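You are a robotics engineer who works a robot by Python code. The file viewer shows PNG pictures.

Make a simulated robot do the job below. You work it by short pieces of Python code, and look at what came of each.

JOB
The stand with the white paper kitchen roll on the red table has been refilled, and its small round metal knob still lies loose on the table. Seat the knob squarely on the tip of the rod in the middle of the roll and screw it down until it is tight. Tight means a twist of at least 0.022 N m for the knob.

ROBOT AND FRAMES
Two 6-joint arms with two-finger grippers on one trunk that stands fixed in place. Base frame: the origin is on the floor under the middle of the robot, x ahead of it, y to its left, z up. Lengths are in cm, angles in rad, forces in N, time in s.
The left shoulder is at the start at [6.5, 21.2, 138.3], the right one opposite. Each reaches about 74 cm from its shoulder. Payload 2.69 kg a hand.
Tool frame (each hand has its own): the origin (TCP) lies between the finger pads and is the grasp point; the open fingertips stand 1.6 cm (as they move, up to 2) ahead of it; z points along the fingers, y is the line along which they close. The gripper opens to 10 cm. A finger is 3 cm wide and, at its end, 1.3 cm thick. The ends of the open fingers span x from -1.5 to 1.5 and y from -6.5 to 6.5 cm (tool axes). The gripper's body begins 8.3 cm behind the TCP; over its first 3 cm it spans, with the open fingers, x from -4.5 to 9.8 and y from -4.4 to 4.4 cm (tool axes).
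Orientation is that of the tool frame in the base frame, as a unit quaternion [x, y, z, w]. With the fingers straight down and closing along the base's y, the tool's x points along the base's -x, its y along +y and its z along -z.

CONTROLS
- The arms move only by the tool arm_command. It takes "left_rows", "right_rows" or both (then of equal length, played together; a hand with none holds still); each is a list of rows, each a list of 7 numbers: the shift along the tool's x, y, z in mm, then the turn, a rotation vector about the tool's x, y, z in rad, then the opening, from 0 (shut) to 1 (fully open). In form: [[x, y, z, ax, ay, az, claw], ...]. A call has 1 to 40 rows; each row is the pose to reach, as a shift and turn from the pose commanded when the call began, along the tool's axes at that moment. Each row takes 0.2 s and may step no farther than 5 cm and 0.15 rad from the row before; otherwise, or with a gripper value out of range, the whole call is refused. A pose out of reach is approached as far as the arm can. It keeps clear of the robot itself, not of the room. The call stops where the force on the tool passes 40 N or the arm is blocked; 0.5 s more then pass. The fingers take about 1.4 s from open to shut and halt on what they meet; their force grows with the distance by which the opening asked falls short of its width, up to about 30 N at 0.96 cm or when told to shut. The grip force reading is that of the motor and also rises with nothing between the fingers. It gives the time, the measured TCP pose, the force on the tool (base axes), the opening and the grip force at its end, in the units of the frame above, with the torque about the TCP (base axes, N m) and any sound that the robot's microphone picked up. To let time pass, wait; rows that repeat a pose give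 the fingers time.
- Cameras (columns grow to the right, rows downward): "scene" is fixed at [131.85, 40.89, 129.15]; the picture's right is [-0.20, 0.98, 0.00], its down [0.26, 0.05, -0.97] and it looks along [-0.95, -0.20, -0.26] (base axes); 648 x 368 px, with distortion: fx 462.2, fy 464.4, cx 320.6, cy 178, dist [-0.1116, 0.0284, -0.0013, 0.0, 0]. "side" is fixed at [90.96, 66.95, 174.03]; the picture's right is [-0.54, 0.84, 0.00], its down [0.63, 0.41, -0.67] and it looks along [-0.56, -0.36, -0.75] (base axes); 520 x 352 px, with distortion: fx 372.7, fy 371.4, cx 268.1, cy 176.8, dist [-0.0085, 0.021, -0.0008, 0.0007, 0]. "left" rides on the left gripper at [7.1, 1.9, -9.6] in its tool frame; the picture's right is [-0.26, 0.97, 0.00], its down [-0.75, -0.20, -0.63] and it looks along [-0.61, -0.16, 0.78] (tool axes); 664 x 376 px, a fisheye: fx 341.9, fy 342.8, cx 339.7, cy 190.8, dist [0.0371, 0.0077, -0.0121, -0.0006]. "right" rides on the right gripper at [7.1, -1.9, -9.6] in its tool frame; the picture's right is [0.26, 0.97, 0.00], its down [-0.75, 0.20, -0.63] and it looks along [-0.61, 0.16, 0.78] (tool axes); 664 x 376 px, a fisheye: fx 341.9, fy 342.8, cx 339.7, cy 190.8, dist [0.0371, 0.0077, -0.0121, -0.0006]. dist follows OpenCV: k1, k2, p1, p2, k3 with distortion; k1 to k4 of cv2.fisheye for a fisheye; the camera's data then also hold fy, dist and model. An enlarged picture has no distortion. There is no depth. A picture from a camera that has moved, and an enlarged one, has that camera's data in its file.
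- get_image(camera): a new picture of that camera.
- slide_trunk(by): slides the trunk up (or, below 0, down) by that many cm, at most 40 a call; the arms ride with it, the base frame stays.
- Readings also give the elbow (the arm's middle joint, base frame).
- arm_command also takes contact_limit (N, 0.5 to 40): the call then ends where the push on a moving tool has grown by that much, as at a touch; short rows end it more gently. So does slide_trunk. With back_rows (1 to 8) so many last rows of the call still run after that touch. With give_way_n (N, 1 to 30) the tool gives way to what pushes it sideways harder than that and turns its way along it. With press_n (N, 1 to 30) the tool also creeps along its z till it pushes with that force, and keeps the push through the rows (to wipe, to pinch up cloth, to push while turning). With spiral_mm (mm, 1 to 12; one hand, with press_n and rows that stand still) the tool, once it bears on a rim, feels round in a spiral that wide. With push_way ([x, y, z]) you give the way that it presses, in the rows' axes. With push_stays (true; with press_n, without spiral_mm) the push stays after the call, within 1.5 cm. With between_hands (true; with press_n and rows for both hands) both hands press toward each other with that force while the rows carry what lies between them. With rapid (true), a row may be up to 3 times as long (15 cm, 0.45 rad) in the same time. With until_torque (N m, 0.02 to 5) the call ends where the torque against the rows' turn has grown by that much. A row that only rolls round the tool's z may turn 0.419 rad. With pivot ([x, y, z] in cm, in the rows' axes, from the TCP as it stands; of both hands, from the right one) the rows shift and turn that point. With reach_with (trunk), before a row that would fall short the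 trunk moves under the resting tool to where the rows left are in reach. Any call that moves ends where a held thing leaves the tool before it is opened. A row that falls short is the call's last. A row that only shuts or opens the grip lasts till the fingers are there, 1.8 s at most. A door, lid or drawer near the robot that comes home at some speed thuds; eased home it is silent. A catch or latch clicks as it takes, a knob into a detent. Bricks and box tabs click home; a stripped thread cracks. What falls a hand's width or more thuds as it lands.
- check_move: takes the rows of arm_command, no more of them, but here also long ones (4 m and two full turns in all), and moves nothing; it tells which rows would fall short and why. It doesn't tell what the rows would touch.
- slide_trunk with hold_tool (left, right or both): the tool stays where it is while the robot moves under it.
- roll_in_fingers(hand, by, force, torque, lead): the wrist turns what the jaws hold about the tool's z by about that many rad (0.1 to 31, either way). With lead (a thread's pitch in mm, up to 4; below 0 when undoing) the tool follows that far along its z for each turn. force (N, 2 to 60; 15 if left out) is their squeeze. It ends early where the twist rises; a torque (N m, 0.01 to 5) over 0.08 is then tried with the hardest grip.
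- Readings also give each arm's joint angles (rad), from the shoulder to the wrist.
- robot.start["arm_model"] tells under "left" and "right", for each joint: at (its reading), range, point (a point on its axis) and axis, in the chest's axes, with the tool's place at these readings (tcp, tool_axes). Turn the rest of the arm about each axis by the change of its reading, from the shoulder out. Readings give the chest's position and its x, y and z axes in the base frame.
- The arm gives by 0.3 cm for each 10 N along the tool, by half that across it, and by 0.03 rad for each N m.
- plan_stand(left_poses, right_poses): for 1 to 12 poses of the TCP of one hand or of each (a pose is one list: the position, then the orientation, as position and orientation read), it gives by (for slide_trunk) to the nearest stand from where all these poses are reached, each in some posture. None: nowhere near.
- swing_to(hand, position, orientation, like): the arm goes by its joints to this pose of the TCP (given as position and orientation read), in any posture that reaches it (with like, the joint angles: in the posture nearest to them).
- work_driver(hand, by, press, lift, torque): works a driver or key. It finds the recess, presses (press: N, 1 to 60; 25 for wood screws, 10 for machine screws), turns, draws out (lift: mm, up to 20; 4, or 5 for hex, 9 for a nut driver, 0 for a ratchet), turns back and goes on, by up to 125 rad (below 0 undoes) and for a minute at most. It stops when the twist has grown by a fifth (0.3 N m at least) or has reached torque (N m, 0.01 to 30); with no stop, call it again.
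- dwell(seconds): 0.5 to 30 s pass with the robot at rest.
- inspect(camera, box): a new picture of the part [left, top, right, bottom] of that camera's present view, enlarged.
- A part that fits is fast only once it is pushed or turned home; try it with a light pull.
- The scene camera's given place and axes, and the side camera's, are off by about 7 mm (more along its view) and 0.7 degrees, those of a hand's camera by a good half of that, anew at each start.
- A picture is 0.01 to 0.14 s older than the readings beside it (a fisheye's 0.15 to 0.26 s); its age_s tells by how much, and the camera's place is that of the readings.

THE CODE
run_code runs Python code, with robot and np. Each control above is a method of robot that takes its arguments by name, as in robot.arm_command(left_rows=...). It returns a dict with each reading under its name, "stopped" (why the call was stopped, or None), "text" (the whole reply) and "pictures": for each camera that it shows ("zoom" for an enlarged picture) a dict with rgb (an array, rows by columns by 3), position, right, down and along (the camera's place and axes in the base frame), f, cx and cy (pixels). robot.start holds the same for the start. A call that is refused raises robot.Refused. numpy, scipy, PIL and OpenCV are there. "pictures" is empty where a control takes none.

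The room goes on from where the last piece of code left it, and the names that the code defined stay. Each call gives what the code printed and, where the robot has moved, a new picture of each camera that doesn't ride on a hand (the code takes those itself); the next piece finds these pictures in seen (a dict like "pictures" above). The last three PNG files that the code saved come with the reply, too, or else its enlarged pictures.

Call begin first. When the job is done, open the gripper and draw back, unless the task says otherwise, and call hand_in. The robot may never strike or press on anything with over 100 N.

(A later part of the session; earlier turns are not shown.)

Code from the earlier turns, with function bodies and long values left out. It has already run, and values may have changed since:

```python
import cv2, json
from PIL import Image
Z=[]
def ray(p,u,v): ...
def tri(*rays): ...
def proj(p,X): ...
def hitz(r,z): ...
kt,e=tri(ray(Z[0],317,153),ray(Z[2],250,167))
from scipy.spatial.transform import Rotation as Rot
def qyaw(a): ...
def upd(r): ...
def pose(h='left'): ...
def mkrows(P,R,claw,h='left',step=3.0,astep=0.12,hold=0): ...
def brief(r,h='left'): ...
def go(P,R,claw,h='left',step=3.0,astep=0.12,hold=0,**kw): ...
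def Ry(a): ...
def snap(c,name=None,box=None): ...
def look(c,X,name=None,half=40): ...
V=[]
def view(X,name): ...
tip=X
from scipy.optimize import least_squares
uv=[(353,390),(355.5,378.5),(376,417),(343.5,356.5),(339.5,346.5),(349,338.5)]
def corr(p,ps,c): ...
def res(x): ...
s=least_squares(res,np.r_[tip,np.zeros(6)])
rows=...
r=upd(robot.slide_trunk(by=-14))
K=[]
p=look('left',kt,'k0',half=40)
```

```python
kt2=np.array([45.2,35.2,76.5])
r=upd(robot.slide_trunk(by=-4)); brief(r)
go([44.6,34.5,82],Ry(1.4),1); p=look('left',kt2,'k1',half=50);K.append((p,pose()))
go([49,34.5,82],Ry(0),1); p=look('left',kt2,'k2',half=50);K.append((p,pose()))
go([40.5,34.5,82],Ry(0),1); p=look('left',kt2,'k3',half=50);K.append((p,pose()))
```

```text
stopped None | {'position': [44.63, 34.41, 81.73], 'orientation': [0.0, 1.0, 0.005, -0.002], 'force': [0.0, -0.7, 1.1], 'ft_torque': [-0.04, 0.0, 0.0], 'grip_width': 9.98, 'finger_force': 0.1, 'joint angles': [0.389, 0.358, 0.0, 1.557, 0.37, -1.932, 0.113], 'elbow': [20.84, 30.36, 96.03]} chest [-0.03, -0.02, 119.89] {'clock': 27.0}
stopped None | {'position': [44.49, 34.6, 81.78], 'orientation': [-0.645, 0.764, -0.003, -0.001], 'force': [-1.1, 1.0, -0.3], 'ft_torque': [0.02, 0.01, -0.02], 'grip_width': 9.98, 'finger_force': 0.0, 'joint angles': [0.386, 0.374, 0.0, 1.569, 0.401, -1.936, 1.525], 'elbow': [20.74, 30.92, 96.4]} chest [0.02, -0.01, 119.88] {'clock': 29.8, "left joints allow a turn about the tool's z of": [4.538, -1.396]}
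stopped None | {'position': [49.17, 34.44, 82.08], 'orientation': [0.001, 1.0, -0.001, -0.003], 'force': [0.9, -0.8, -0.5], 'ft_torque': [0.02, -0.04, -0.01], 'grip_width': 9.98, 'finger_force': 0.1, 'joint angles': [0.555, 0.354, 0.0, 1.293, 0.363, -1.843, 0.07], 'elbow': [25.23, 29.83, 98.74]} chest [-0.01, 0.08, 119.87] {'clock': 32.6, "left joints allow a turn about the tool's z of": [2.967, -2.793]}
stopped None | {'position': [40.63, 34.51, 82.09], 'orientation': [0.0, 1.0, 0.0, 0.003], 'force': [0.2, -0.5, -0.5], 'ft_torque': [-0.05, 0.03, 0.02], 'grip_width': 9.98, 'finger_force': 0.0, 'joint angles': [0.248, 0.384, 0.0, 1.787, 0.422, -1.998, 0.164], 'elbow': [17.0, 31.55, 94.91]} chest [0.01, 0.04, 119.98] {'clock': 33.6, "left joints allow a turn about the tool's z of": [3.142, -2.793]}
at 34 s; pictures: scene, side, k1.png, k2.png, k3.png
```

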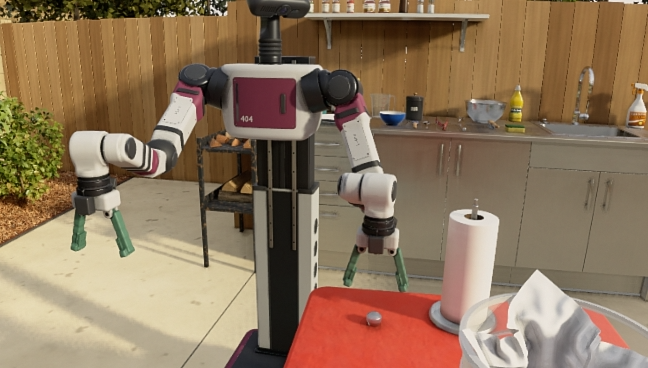

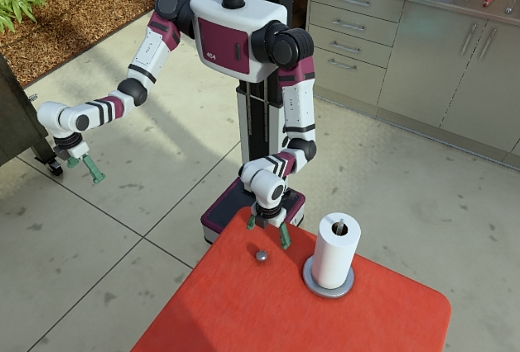

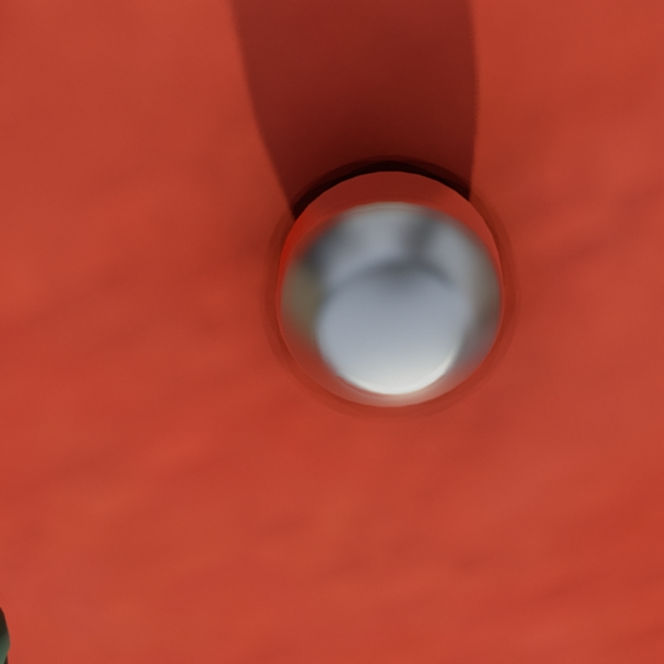

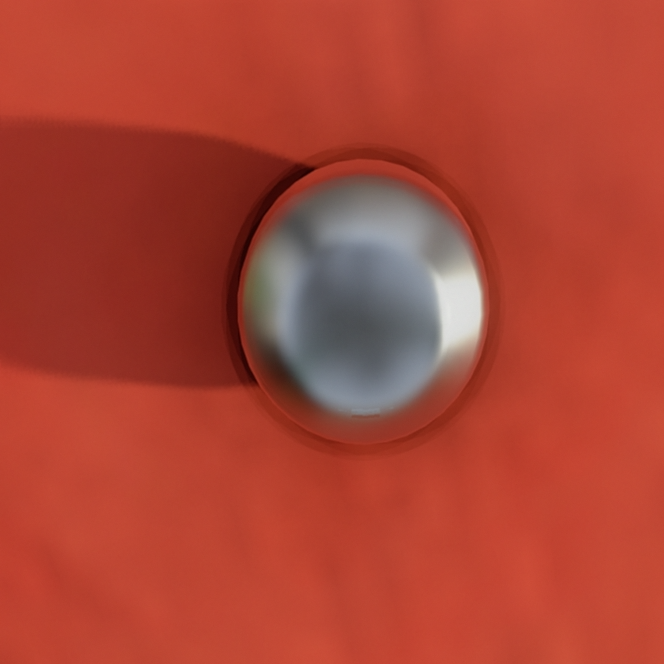

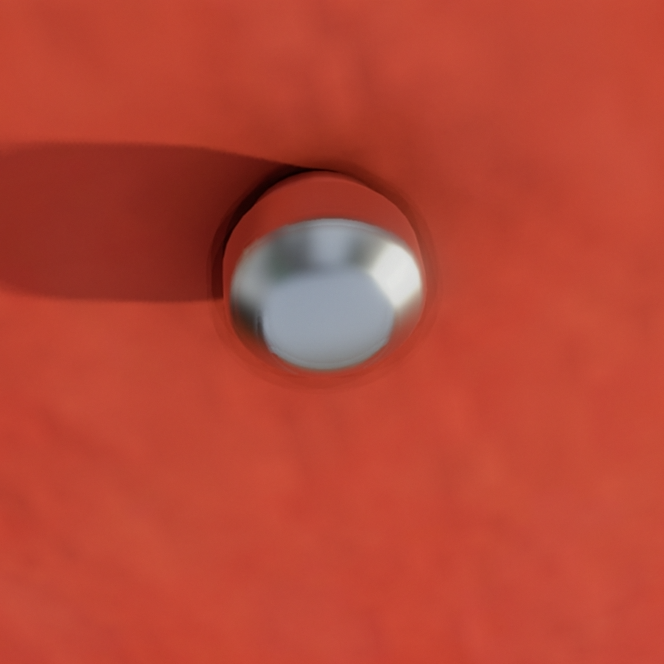

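```python
kuv=[(414,400),(392,328),(363,326),(327,319)]
def res(x):
    o=[]
    for (p,ps),u in zip(V,uv):
        q=corr(p,ps,x[6:12]); o+=list((proj(q,x[:3])-u)/6)
    for (p,ps),u in zip(K,kuv):
        q=corr(p,ps,x[6:12]); o+=list((proj(q,x[3:6])-u)/6)
    # fixed cameras
    I=(np.zeros(3),Rot.identity())
    for c,obs in((x[12:18],[(Z[1],x[:3],(325.5,88)),(Z[0],x[3:6],(317,153))]),(x[18:24],[(Z[3],x[:3],(275,156)),(Z[2],x[3:6],(250,167))])):
        for p,X,u in obs: o+=list((proj(corr(p,I,c),X)-u)/2)
        o+=list(c[:3]/0.6)+list(c[3:]/0.009)
    return np.r_[o,x[6:9]/0.3,x[9:12]/0.006]
s=least_squares(res,np.r_[tip,kt2,np.zeros(18)]); np.set_printoptions(suppress=True); print(s.x.round(4),s.fun.round(2))
print(np.sqrt(np.diag(np.linalg.inv(s.jac.T@s.jac))).round(3))
tip=s.x[:3].copy(); kn=s.x[3:6].copy(); cal=s.x[6:12].copy()
for (p,ps),w in zip(K,(238,229,251,203)):
    q=corr(p,ps,cal); print(w*((kn-[0,0,1]-q['position'])@q['along'])/q['f'])
```

```text
[ 38.9207  54.0048 101.1879  44.965   34.9394  76.0857   0.5169  -0.2463
  -0.0285   0.0103  -0.0012   0.0026   0.2597   0.0506   0.2494   0.0105
   0.0008   0.0026   0.0571  -0.1796  -0.4495   0.0032   0.0001  -0.0013] [-0.16  1.21  1.41 -0.66 -0.47 -0.5   2.04 -0.5  -2.81 -1.   -0.08  2.49
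  0.32 -0.17 -1.56 -0.03 -1.59 -1.62  1.55  1.22 -0.07 -0.34  0.05  0.24
  0.43  0.08  0.42  1.17  0.09  0.29 -0.28  0.12  0.28 -0.08  0.1  -0.3
 -0.75  0.36  0.01 -0.15  1.72 -0.82 -0.1   1.72 -0.21  0.44]
[0.046 0.047 0.303 0.06  0.056 0.334 0.108 0.097 0.278 0.005 0.005 0.005
 0.411 0.499 0.481 0.004 0.005 0.005 0.521 0.41  0.444 0.004 0.005 0.006]
3.3314035869646856
3.344544777586455
3.3302826522844344
3.3301206906365537
at 34 s; pictures: none, as the robot has not moved
```

```python
r=upd(robot.slide_trunk(by=-1.5)); brief(r)
go([kn[0],kn[1],79.5],Ry(0),0.6,hold=3)
go([kn[0],kn[1],78.0],Ry(0),0.6)
p=look('left',kn,'k4',half=60);K.append((p,pose())); print(proj(corr(p,pose(),cal),kn))
p=look('scene',kn,'s',half=30); p=look('side',kn,'d',half=30)
```

```text
stopped None | {'position': [40.45, 34.54, 80.54], 'orientation': [-0.001, 1.0, -0.001, 0.002], 'force': [-0.4, -0.2, 0.1], 'ft_torque': [-0.02, 0.0, 0.0], 'grip_width': 9.98, 'finger_force': 0.0, 'joint angles': [0.25, 0.386, 0.0, 1.789, 0.426, -2.005, 0.168], 'elbow': [17.34, 31.56, 93.3]} chest [-0.05, 0.06, 118.4] {'clock': 34.5}
stopped None | {'position': [45.05, 34.88, 79.66], 'orientation': [0.001, 1.0, 0.003, 0.001], 'force': [-0.6, -0.2, -0.6], 'mean force': [0.22, -0.01, -0.15], 'ft_torque': [0.02, 0.04, -0.03], 'grip_width': 6.03, 'finger_force': 0.0, 'joint angles': [0.394, 0.365, 0.0, 1.529, 0.377, -1.906, 0.103], 'elbow': [21.47, 30.85, 94.43]} chest [-0.0, 0.07, 118.4] {'clock': 35.8, "left joints allow a turn about the tool's z of": [2.967, -2.793]}
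stopped None | {'position': [44.86, 34.93, 77.96], 'orientation': [0.001, 1.0, -0.001, 0.001], 'force': [0.2, 0.0, 0.3], 'ft_torque': [-0.01, 0.01, 0.0], 'grip_width': 6.03, 'finger_force': 0.0, 'joint angles': [0.384, 0.353, 0.0, 1.48, 0.367, -1.85, 0.084], 'elbow': [20.95, 30.34, 94.54]} chest [-0.01, 0.06, 118.4] {'clock': 36.6, "left joints allow a turn about the tool's z of": [2.967, -2.793]}
[368.33385611 361.03211186]
at 37 s; pictures: scene, side, k4.png, s.png, d.png
```

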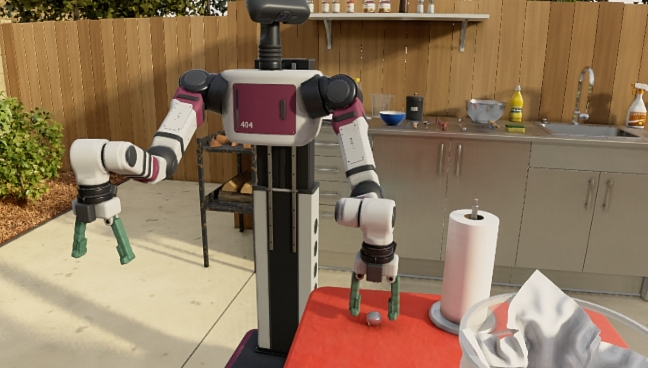

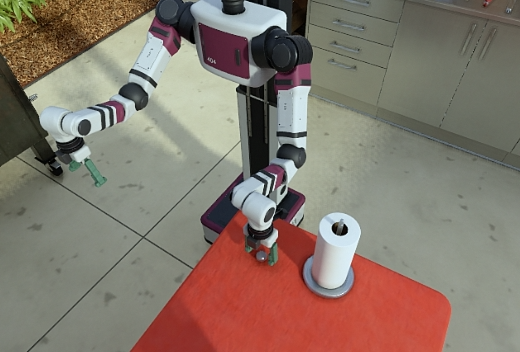

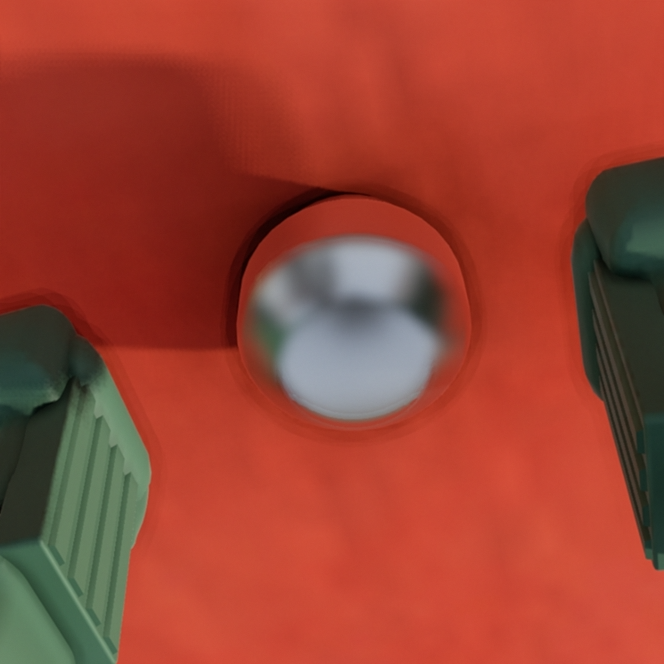

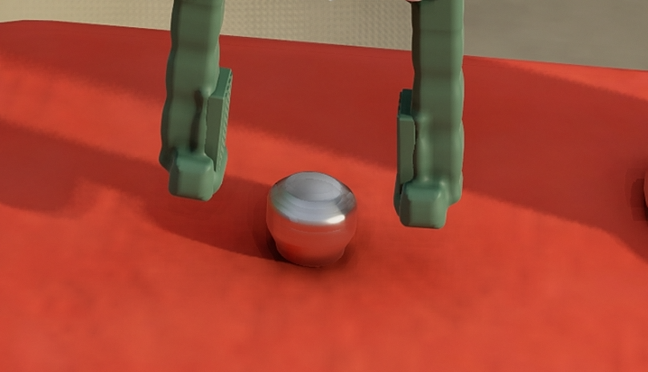

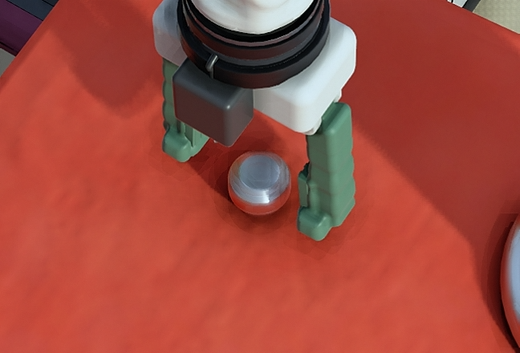

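```python
def rel(d=(0,0,0),rv=(0,0,0),claw=0,n=1,h='left',hold=0,**kw):
    # d in base cm, rv in base axes
    p0,R0=pose(h); dt=R0.inv().apply(np.array(d,float))*10; rt=R0.inv().apply(np.array(rv,float))
    rows=[[*(dt*(i+1)/n).tolist(),*(rt*(i+1)/n).tolist(),claw] for i in range(n)]
    rows+=[rows[-1]]*hold
    r=upd(robot.arm_command(**{h+'_rows':rows},**kw)); brief(r,h); return r
rel((0,0,-1.2),claw=0.48,n=3,hold=1)
rel((0,0,-2.2),claw=0.48,n=22,contact_limit=3)
p=look('left',kn,'k5',half=70);K.append((p,pose())); print(proj(corr(p,pose(),cal),kn))
p=look('scene',kn,'s',half=20); p=look('side',kn,'d',half=20)
```

```text
stopped None | {'position': [44.89, 35.02, 76.7], 'orientation': [0.001, 1.0, -0.001, 0.0], 'force': [-0.5, 0.7, -0.2], 'ft_torque': [0.0, 0.0, 0.0], 'grip_width': 4.78, 'finger_force': 0.1, 'joint angles': [0.38, 0.342, 0.0, 1.431, 0.351, -1.801, 0.066], 'elbow': [20.81, 29.74, 94.31]} chest [-0.0, 0.06, 118.4] {'clock': 37.8, "left joints allow a turn about the tool's z of": [2.967, -2.793]}
stopped stopped in row 10 (left hand): the force on the tool changed by as much as was asked; the commanded pose now lies on the row's line, as far along as the tool got | {'position': [44.81, 34.88, 76.0], 'orientation': [0.001, 1.0, -0.001, 0.001], 'force': [0.8, 0.1, 0.1], 'ft_torque': [0.01, 0.02, 0.01], 'grip_width': 4.78, 'finger_force': 0.5, 'joint angles': [0.38, 0.335, 0.0, 1.405, 0.34, -1.775, 0.058], 'elbow': [21.03, 29.8, 94.33]} chest [-0.01, 0.05, 118.39] {'clock': 40.2, "left joints allow a turn about the tool's z of": [2.967, -2.793]}
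[365.73931831 353.81284929]
at 40 s; pictures: scene, side, k5.png, s.png, d.png
```

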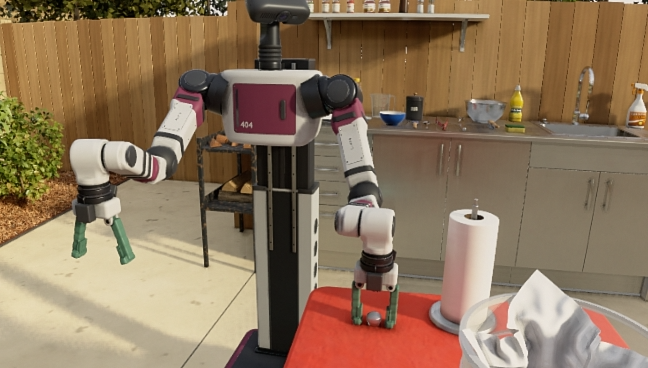

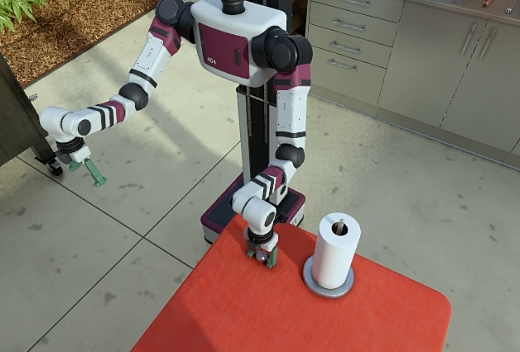

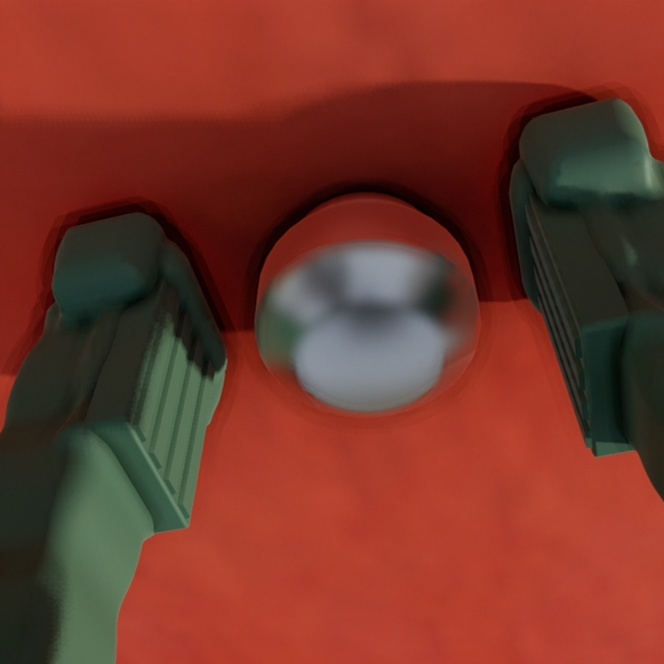

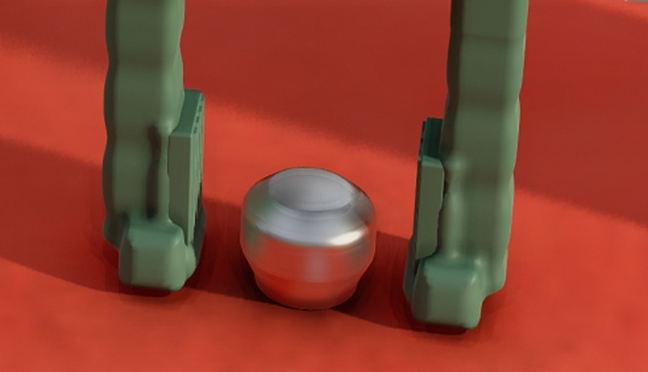

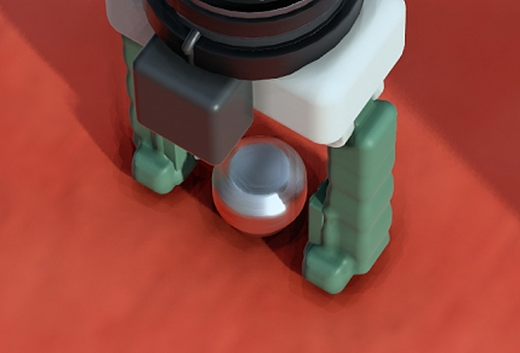

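```python
kuv=[(414,400),(392,328),(363,326),(327,319),(356,362),(369,359)]
def res2(x): return np.r_[res(x),(x[5]-76.62)/0.08]
s=least_squares(res2,s.x); print(s.x.round(4),s.fun.round(2))
tip=s.x[:3].copy(); kn=s.x[3:6].copy(); cal=s.x[6:12].copy()
for (p,ps),u in zip(K,kuv):
    q=corr(p,ps,cal); X=hitz(ray(q,*u),kn[2]); print(X.round(2),(X-ps[0]).round(2))
```

```text
[ 38.9236  54.0016 101.6056  44.9368  34.918   76.5897   0.5026  -0.2439
  -0.3765   0.0112  -0.0024   0.0021   0.2189   0.0522   0.3679   0.0089
   0.0038   0.002    0.0107  -0.0933  -0.2661   0.0013   0.0009  -0.0016] [-0.2   1.26  1.32 -0.71 -0.39 -0.52  1.93 -0.47 -2.73 -1.   -0.08  2.35
  0.09 -0.19 -1.41  0.1  -2.01 -1.97  1.36  1.71  1.73  0.36 -0.9  -0.17
 -0.03 -0.32  0.03  0.21  0.36  0.09  0.61  0.99  0.42  0.22 -0.16  0.09
  0.16 -0.08  0.02 -0.16 -0.44  0.15  0.1  -0.18  1.68 -0.81 -1.26  1.86
 -0.4   0.35 -0.38]
[44.95 34.91 76.59] [ 0.36  0.45 -9.05]
[44.83 34.96 76.59] [ 0.34  0.36 -5.19]
[45.11 35.03 76.59] [-4.06  0.59 -5.49]
[44.7  34.83 76.59] [ 4.07  0.32 -5.5 ]
[44.87 34.79 76.59] [ 0.01 -0.14 -1.37]
[44.98 34.99 76.59] [0.17 0.11 0.59]
at 40 s; pictures: none, as the robot has not moved
```

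```python
rel((0.08,0.0,0.22),claw=0.48,n=1,hold=1)
rows=[[0,0,0,0,0,0,c] for c in (0.42,0.37,0.33,0.29,0.26,0.26,0.26)]
r=upd(robot.arm_command(left_rows=rows)); brief(r)
p=look('left',kn,'k6',half=70)
p=look('scene',kn,'s',half=20); p=look('side',kn,'d',half=20)
```

```text
stopped None | {'position': [44.94, 34.98, 76.16], 'orientation': [0.001, 1.0, -0.001, 0.001], 'force': [0.7, 0.4, 0.4], 'ft_torque': [-0.02, -0.02, -0.02], 'grip_width': 4.78, 'finger_force': 0.1, 'joint angles': [0.382, 0.337, 0.0, 1.405, 0.344, -1.778, 0.058], 'elbow': [21.29, 29.9, 93.77]} chest [0.11, -0.01, 118.43] {'clock': 40.8, "left joints allow a turn about the tool's z of": [2.967, -2.793]}
stopped None | {'position': [44.93, 35.01, 76.18], 'orientation': [0.001, 1.0, -0.001, 0.0], 'force': [-0.4, 0.2, -1.3], 'mean force': [-0.15, -0.13, 0.13], 'ft_torque': [0.0, 0.01, -0.01], 'grip_width': 3.22, 'finger_force': 16.1, 'joint angles': [0.384, 0.337, 0.0, 1.405, 0.344, -1.78, 0.058], 'elbow': [21.29, 29.9, 93.77]} chest [0.08, -0.02, 118.43] {'clock': 43.2, "left joints allow a turn about the tool's z of": [2.967, -2.793]}
at 43 s; pictures: scene, side, k6.png, s.png, d.png
```

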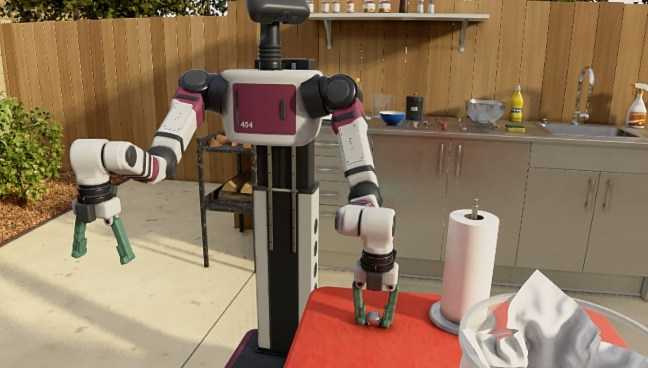

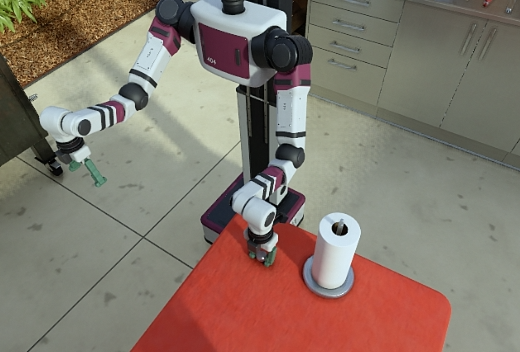

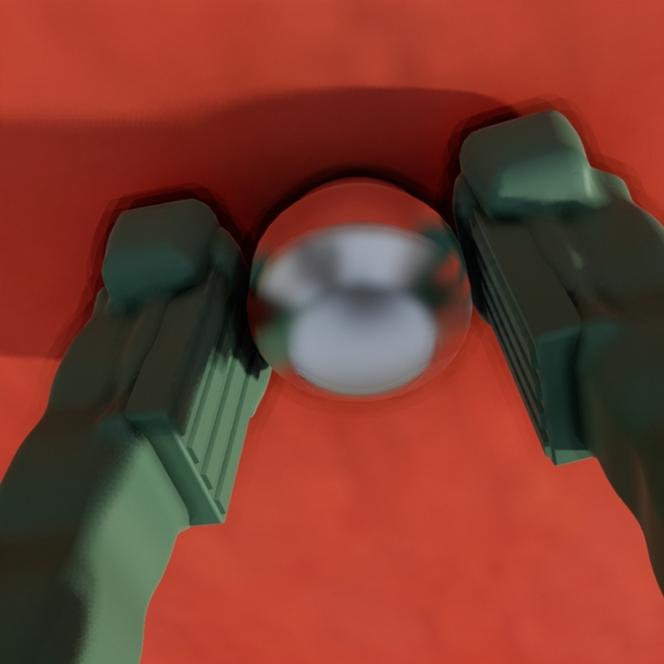

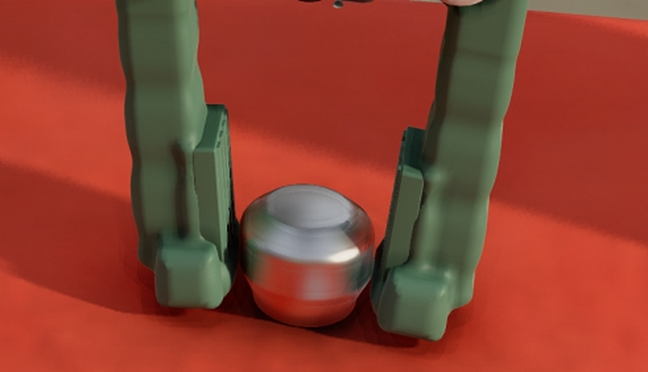

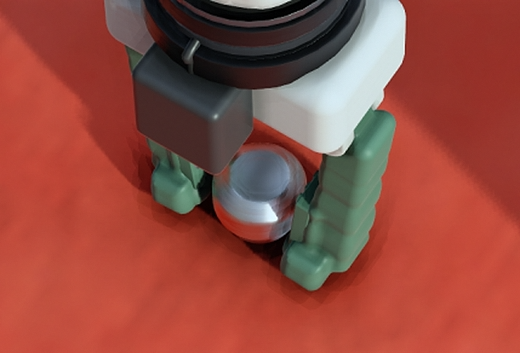

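```python
G=0.26
rel((0,0,4),claw=G,n=8,hold=1)
def kX(): 
    P,R=pose(); return P+R.apply([0,0,0.9])
p=look('left',kX(),'k6',half=70)
p=look('scene',kX(),'s',half=20)
```

```text
stopped None | {'position': [45.05, 35.03, 80.12], 'orientation': [0.001, 1.0, -0.001, 0.0], 'force': [-0.3, 0.7, 0.2], 'ft_torque': [0.0, -0.02, 0.01], 'grip_width': 3.22, 'finger_force': 16.6, 'joint angles': [0.398, 0.379, 0.0, 1.541, 0.4, -1.922, 0.11], 'elbow': [21.67, 30.84, 95.08]} chest [0.1, -0.01, 118.43] {'clock': 45.1, "left joints allow a turn about the tool's z of": [2.967, -2.793]}
at 45 s; pictures: scene, side, k6.png, s.png
```

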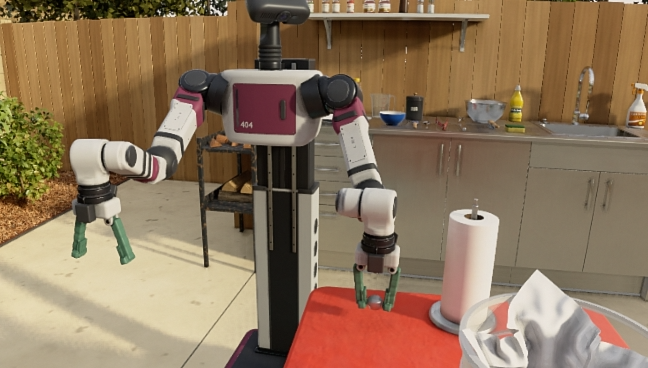

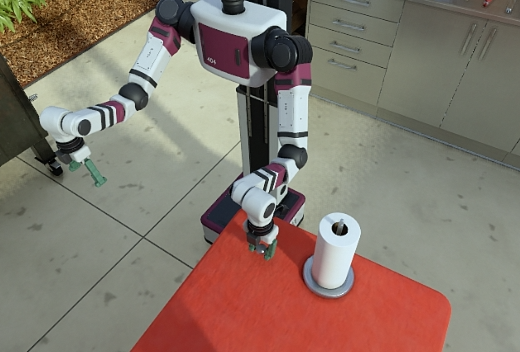

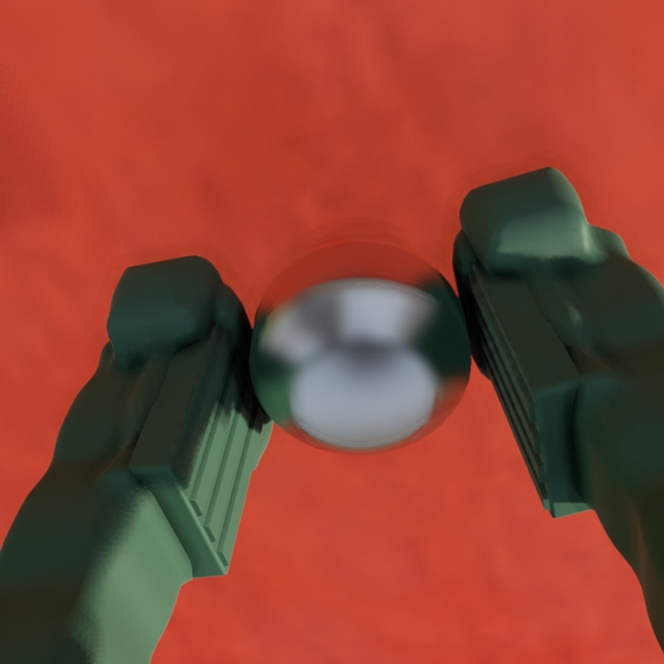

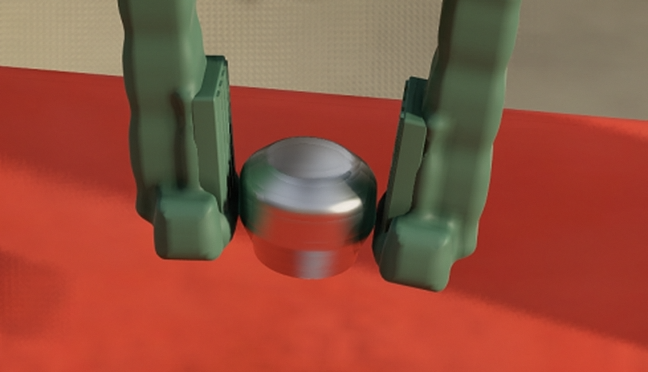

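```python
r=upd(robot.slide_trunk(by=19)); brief(r)
rows=mkrows([39.5,48,107],Ry(0),G,step=1.5); print(robot.check_move(left_rows=rows)['text'])
go([39.5,48,107],Ry(0),G,step=1.5)
go([tip[0],tip[1],106.5],Ry(0),G,step=1.0,hold=1)
mid=tip+[0,0,2]
p=look('left',mid,'k6',half=70)
p=look('scene',mid,'s',half=25);p=look('side',mid,'d',half=25)
```

```text
stopped None | {'position': [45.13, 35.01, 99.06], 'orientation': [0.001, 1.0, -0.001, 0.0], 'force': [-0.6, 0.5, 0.1], 'ft_torque': [0.01, 0.03, 0.03], 'grip_width': 3.22, 'finger_force': 16.1, 'joint angles': [0.4, 0.38, 0.0, 1.541, 0.403, -1.923, 0.112], 'elbow': [21.38, 30.82, 113.73]} chest [0.0, 0.03, 137.21] {'clock': 48.0}
every row is in reach
stopped None | {'position': [39.52, 48.15, 107.13], 'orientation': [0.001, 1.0, -0.002, 0.0], 'force': [-0.1, -0.6, -0.3], 'ft_torque': [0.02, -0.02, 0.0], 'grip_width': 3.22, 'finger_force': 16.4, 'joint angles': [0.239, 0.963, 0.0, 1.698, 1.004, -1.868, 0.18], 'elbow': [15.5, 44.35, 122.02]} chest [-0.05, 0.11, 137.24] {'clock': 50.6, "left joints allow a turn about the tool's z of": [3.142, -2.793]}
stopped None | {'position': [38.66, 53.84, 106.54], 'orientation': [-0.003, 1.0, 0.002, -0.001], 'force': [-0.1, -0.1, -0.6], 'ft_torque': [0.0, -0.04, -0.03], 'grip_width': 3.22, 'finger_force': 16.4, 'joint angles': [0.255, 1.035, 0.0, 1.471, 1.021, -1.765, -0.005], 'elbow': [15.43, 45.36, 124.03]} chest [0.11, -0.03, 137.21] {'clock': 52.2, "left joints allow a turn about the tool's z of": [2.967, -2.967]}
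at 52 s; pictures: scene, side, k6.png, s.png, d.png
```

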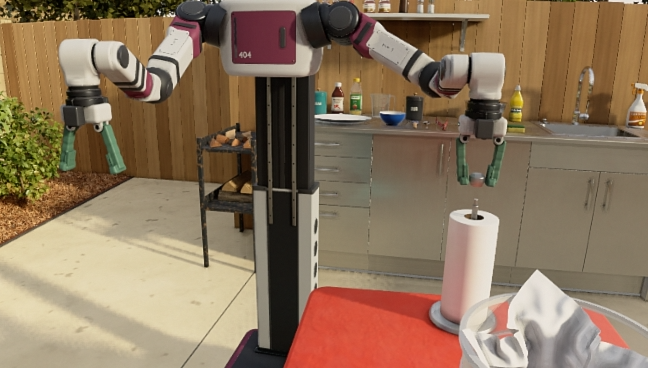

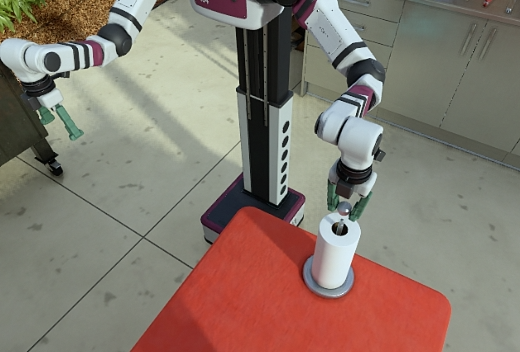

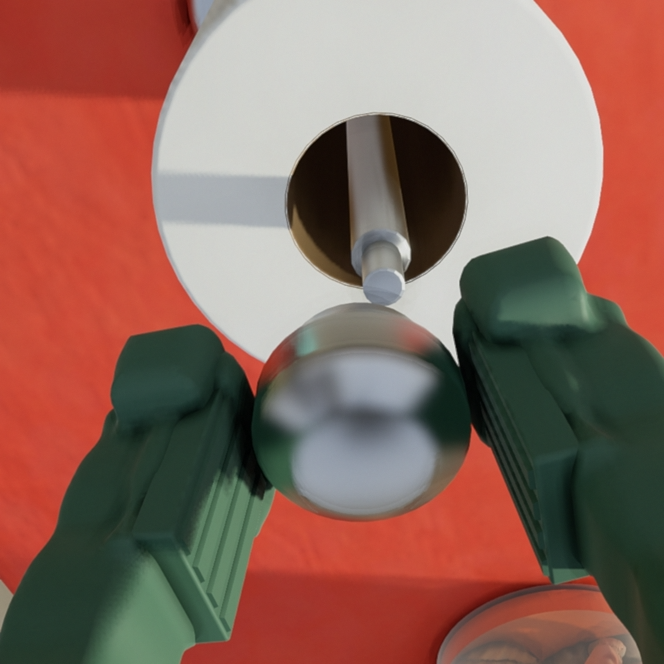

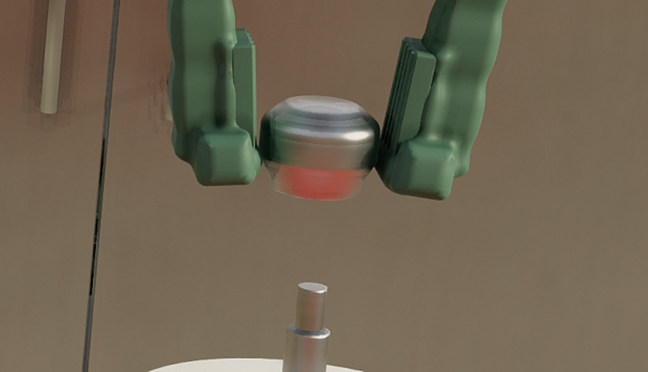

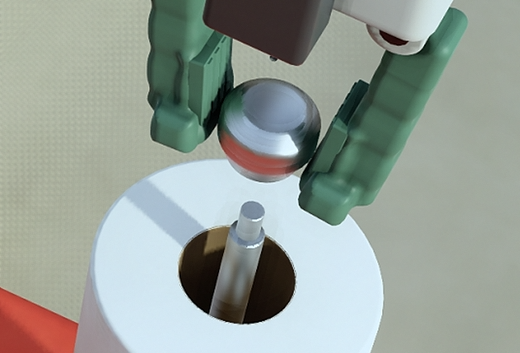

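```python
I0=(np.zeros(3),Rot.identity()); cS=s.x[12:18].copy(); cD=s.x[18:24].copy()
A0=(snap('scene','s0',[458,168,494,212]),snap('side','d0',[326,198,362,236]),pose())
go([tip[0],tip[1],106.5],Ry(1.43),G,hold=1)
A1=(snap('scene','s1',[458,168,494,212]),snap('side',None,[326,198,362,236]),pose())
for a in A0[:2]: print({k:v for k,v in a.items() if k!='rgb'},a['rgb'].shape)
```

```text
stopped None | {'position': [39.05, 53.95, 106.5], 'orientation': [-0.654, 0.756, 0.001, -0.001], 'force': [-0.6, -0.3, -0.1], 'ft_torque': [0.01, -0.01, 0.0], 'grip_width': 3.22, 'finger_force': 16.3, 'joint angles': [0.271, 1.026, 0.0, 1.45, 1.012, -1.768, 1.401], 'elbow': [15.88, 45.29, 123.86]} chest [0.1, -0.06, 137.21] {'clock': 55.2, "left joints allow a turn about the tool's z of": [4.363, -1.571]}
{'position': array([131.85,  40.89, 129.15]), 'right': array([-0.2029,  0.9792,  0.    ]), 'down': array([ 0.2557,  0.053 , -0.9653]), 'along': array([-0.9452, -0.1958, -0.2611]), 'f': 3861.6, 'cx': -992.2, 'cy': 83.6, 'age_s': 0.086} (372, 648, 3)
{'position': array([ 90.96,  66.95, 174.03]), 'right': array([-0.5443,  0.8389,  0.    ]), 'down': array([ 0.6264,  0.4064, -0.6652]), 'along': array([-0.5581, -0.362 , -0.7467]), 'f': 3447.5, 'cx': -442.1, 'cy': -196.9, 'age_s': 0.088} (353, 520, 3)
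at 55 s; pictures: scene, side, s0.png, d0.png, s1.png
```

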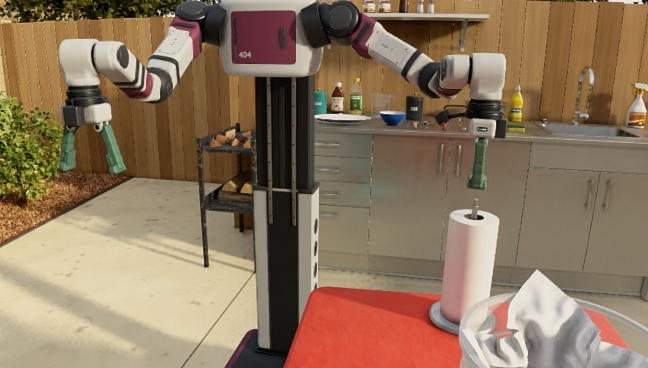

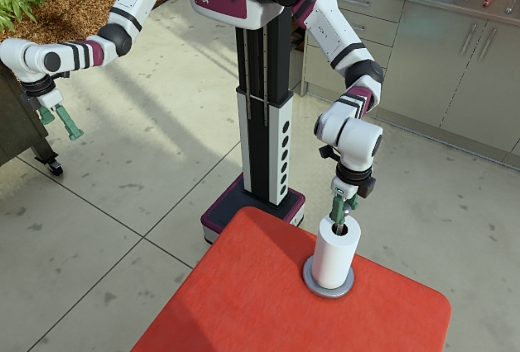

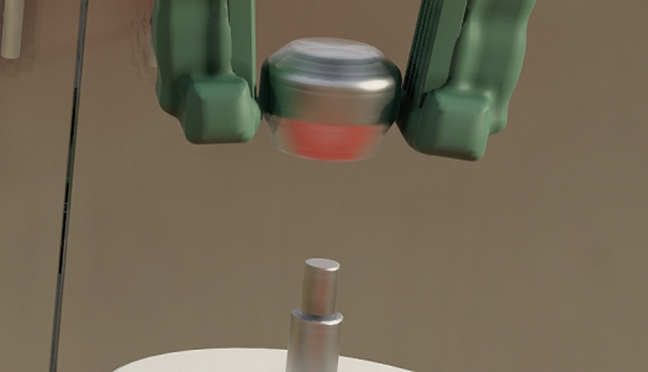

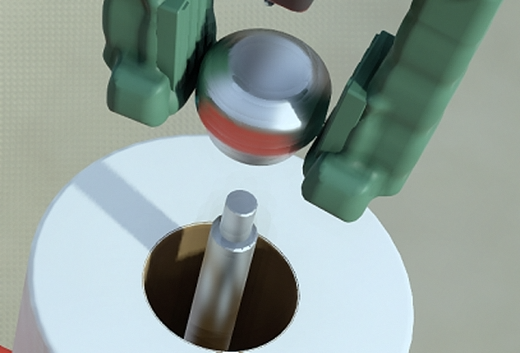

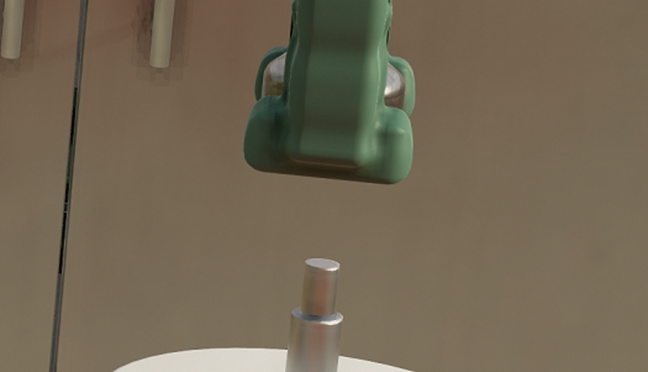

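```python
def T2(A,us,ud): return tri(ray(corr(A[0],I0,cS),*us),ray(corr(A[1],I0,cD),*ud))
t,e=T2(A0,(322,264),(240,202)); k,e2=T2(A0,(335,49),(272,68)); print(t,e,k,e2,k-t,A0[2][0])
go([tip[0],tip[1],106.5],Ry(0),G,hold=1)
go([tip[0],tip[1],104.5],Ry(0),G,step=0.5,hold=1)
def pair():
    return (snap('scene','s0',[462,178,490,212]),snap('side','d0',[328,202,356,232]),pose())
A=pair(); L=look('left',tip+[0,0,1],'k6',half=60)
```

```text
[ 38.86431138  53.98482146 101.56391615] [0.01718938587395315, 0.017189385873958324] [ 38.6121532   53.8397096  106.82048121] [0.0078079750319935805, 0.007807975031990625] [-0.25215818 -0.14511186  5.25656506] [ 38.66  53.84 106.54]
stopped None | {'position': [38.84, 54.0, 106.5], 'orientation': [0.001, 1.0, 0.0, 0.002], 'force': [-0.5, 0.3, -0.6], 'ft_torque': [-0.03, -0.01, -0.01], 'grip_width': 3.22, 'finger_force': 16.7, 'joint angles': [0.251, 1.037, 0.0, 1.464, 1.026, -1.751, -0.019], 'elbow': [15.43, 45.71, 123.88]} chest [0.08, -0.06, 137.21] {'clock': 57.9, "left joints allow a turn about the tool's z of": [2.967, -2.967]}
stopped None | {'position': [39.04, 54.04, 104.36], 'orientation': [0.0, 1.0, -0.001, 0.003], 'force': [-0.6, 0.2, -0.4], 'ft_torque': [0.01, 0.01, 0.01], 'grip_width': 3.22, 'finger_force': 16.6, 'joint angles': [0.264, 0.984, 0.0, 1.405, 0.965, -1.723, -0.059], 'elbow': [16.02, 44.65, 122.83]} chest [0.1, -0.05, 137.21] {'clock': 59.3, "left joints allow a turn about the tool's z of": [2.793, -2.967]}
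at 59 s; pictures: scene, side, s0.png, d0.png, k6.png
```

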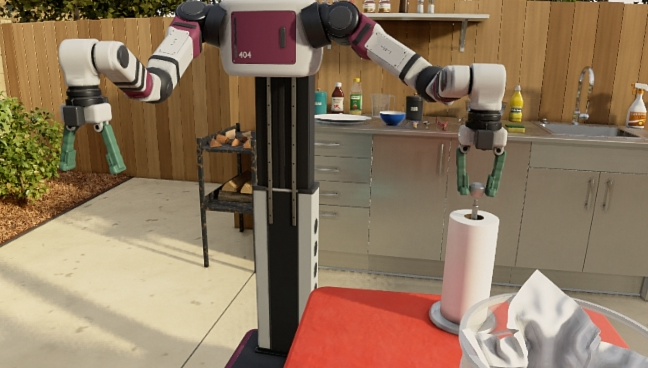

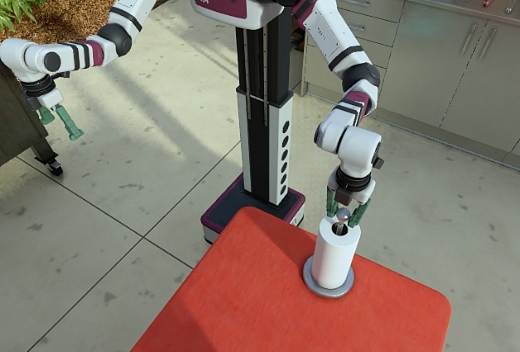

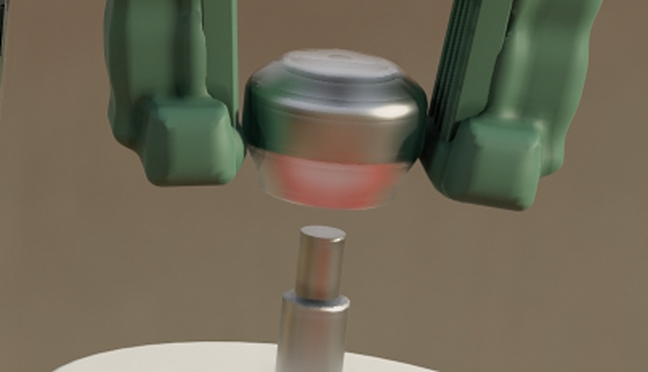

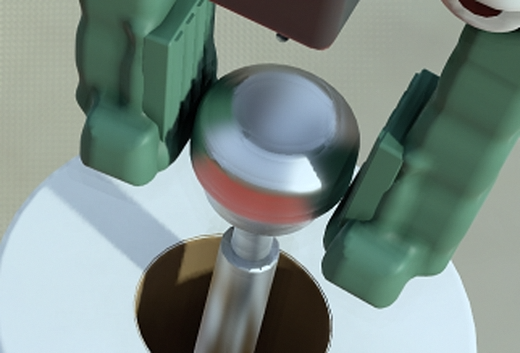

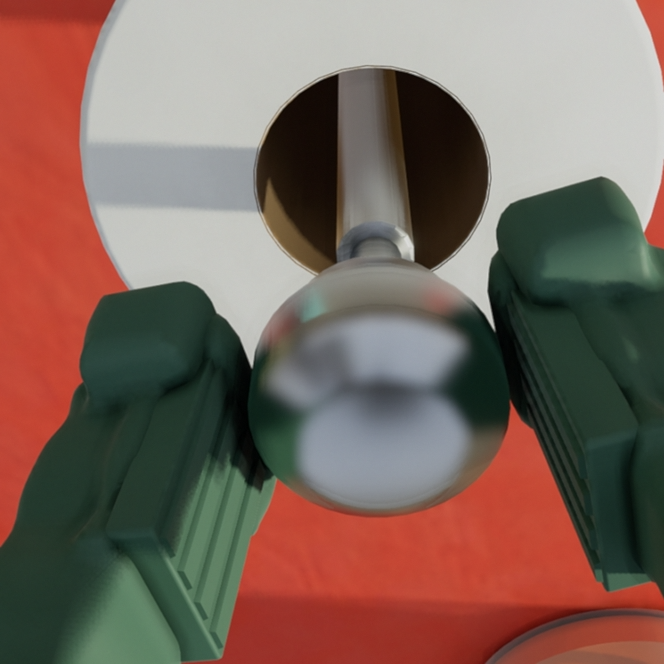

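```python
t0=t.copy()
k,e2=T2(A,(341,64),(285,112)); print(k,e2,k-t0)
k2,e2=T2(A,(336,122),(275,146)); print(k2,e2,k2-t0)
def overlay(p,c,circles,name,sc=2):
    q=corr(p,I0,c); im=cv2.resize(p['rgb'],None,fx=sc,fy=sc,interpolation=cv2.INTER_CUBIC).copy()
    for X,r in circles:
        for a in np.linspace(0,2*np.pi,48,endpoint=False):
            u=(proj(q,X+r*np.array([np.cos(a),np.sin(a),0]))+0.5)*sc
            cv2.circle(im,(int(u[0]),int(u[1])),1,(255,255,0),-1)
    Image.fromarray(im).save(name+'.png')
C=[(k,0.95),(k-[0,0,0.75],1.6),(k-[0,0,1.5],1.6),(k-[0,0,2.4],1.15),(t0,0.4),(t0-[0,0,1.35],0.6)]
overlay(A[0],cS,C,'o1');overlay(A[1],cD,C,'o2')
```

```text
[ 38.84354091  54.01973772 104.8142351 ] [0.01771251533384158, 0.017712515333844058] [-0.02077047  0.03491626  3.25031895]
[ 38.88763945  54.0182897  103.72190551] [0.030270370798499705, 0.03027037079851004] [0.02332807 0.03346824 2.15798936]
at 59 s; pictures: o1.png, o2.png
```

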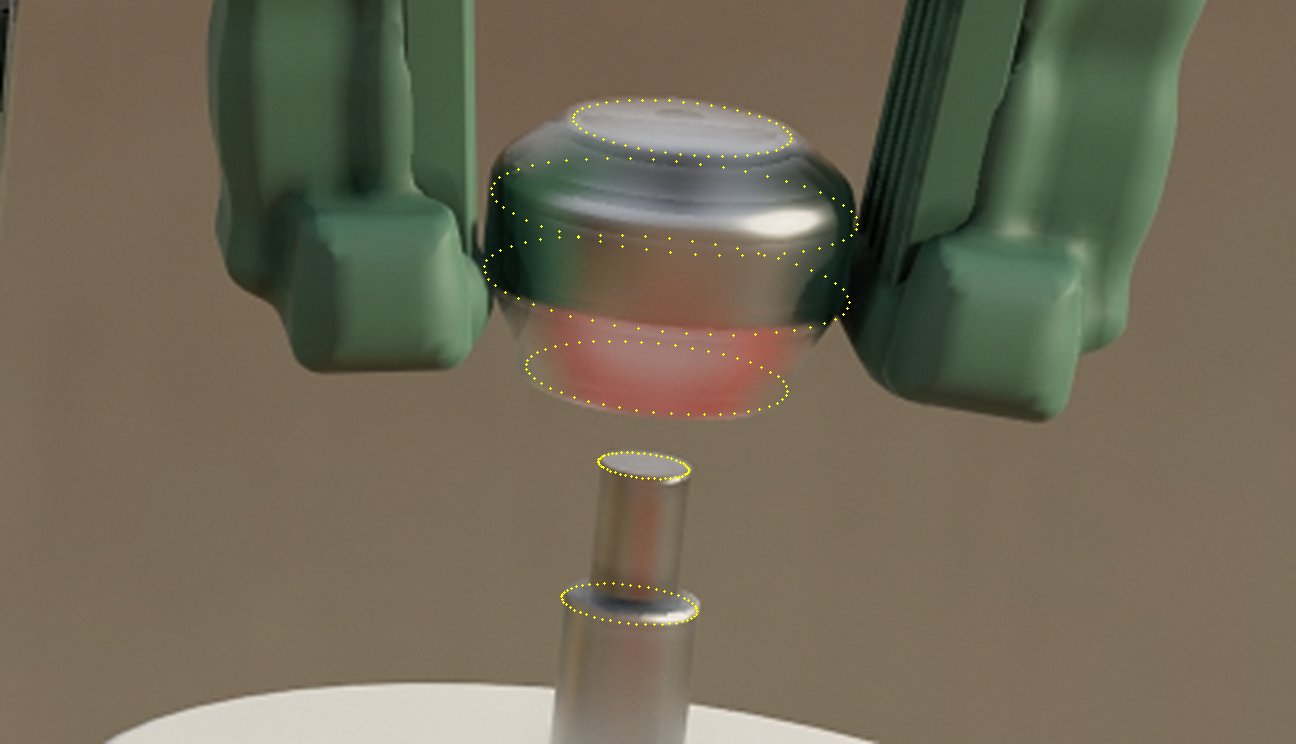

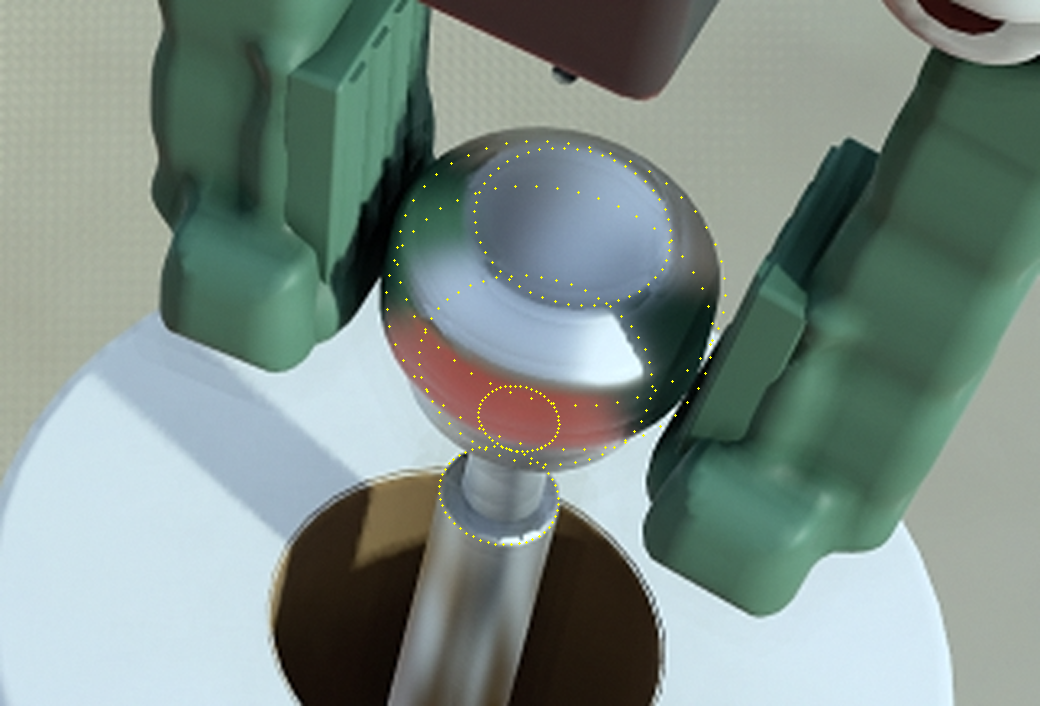

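```python
rel((0,-0.03,-0.5),claw=G,n=3,hold=1)
r=rel((0,0,-1.5),claw=G,n=30,contact_limit=2.5)
r=upd(robot.dwell(seconds=1)); brief(r)
A=pair(); L=look('left',tip+[0,0,1],'k6',half=60)
```

```text
stopped None | {'position': [39.11, 54.07, 103.95], 'orientation': [0.0, 1.0, -0.001, 0.003], 'force': [0.0, 0.3, -1.1], 'ft_torque': [-0.04, 0.05, 0.02], 'grip_width': 3.22, 'finger_force': 16.7, 'joint angles': [0.26, 0.972, 0.0, 1.398, 0.953, -1.714, -0.065], 'elbow': [16.02, 44.65, 122.61]} chest [0.09, -0.05, 137.21] {'clock': 60.2, "left joints allow a turn about the tool's z of": [2.793, -2.967]}
stopped stopped in row 8 (left hand): the force on the tool changed by as much as was asked; the commanded pose now lies on the row's line, as far along as the tool got | {'position': [39.11, 53.96, 103.65], 'orientation': [0.0, 1.0, -0.001, 0.003], 'force': [-1.0, 0.7, 0.4], 'ft_torque': [0.02, 0.0, 0.02], 'grip_width': 3.22, 'finger_force': 16.4, 'joint angles': [0.26, 0.965, 0.0, 1.391, 0.946, -1.71, -0.07], 'elbow': [16.17, 44.64, 122.13]} chest [0.07, -0.08, 137.21] {'clock': 62.3, "left joints allow a turn about the tool's z of": [2.793, -2.967]}
stopped None | {'position': [39.11, 53.96, 103.65], 'orientation': [0.0, 1.0, -0.001, 0.003], 'force': [-0.4, -0.4, 0.6], 'mean force': [-0.27, -0.32, 0.53], 'ft_torque': [-0.03, -0.03, 0.01], 'grip_width': 3.22, 'finger_force': 16.3, 'joint angles': [0.26, 0.965, 0.0, 1.391, 0.946, -1.71, -0.07], 'elbow': [16.17, 44.64, 122.13]} chest [0.07, -0.08, 137.21] {'clock': 63.3}
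at 63 s; pictures: scene, side, s0.png, d0.png, k6.png
```

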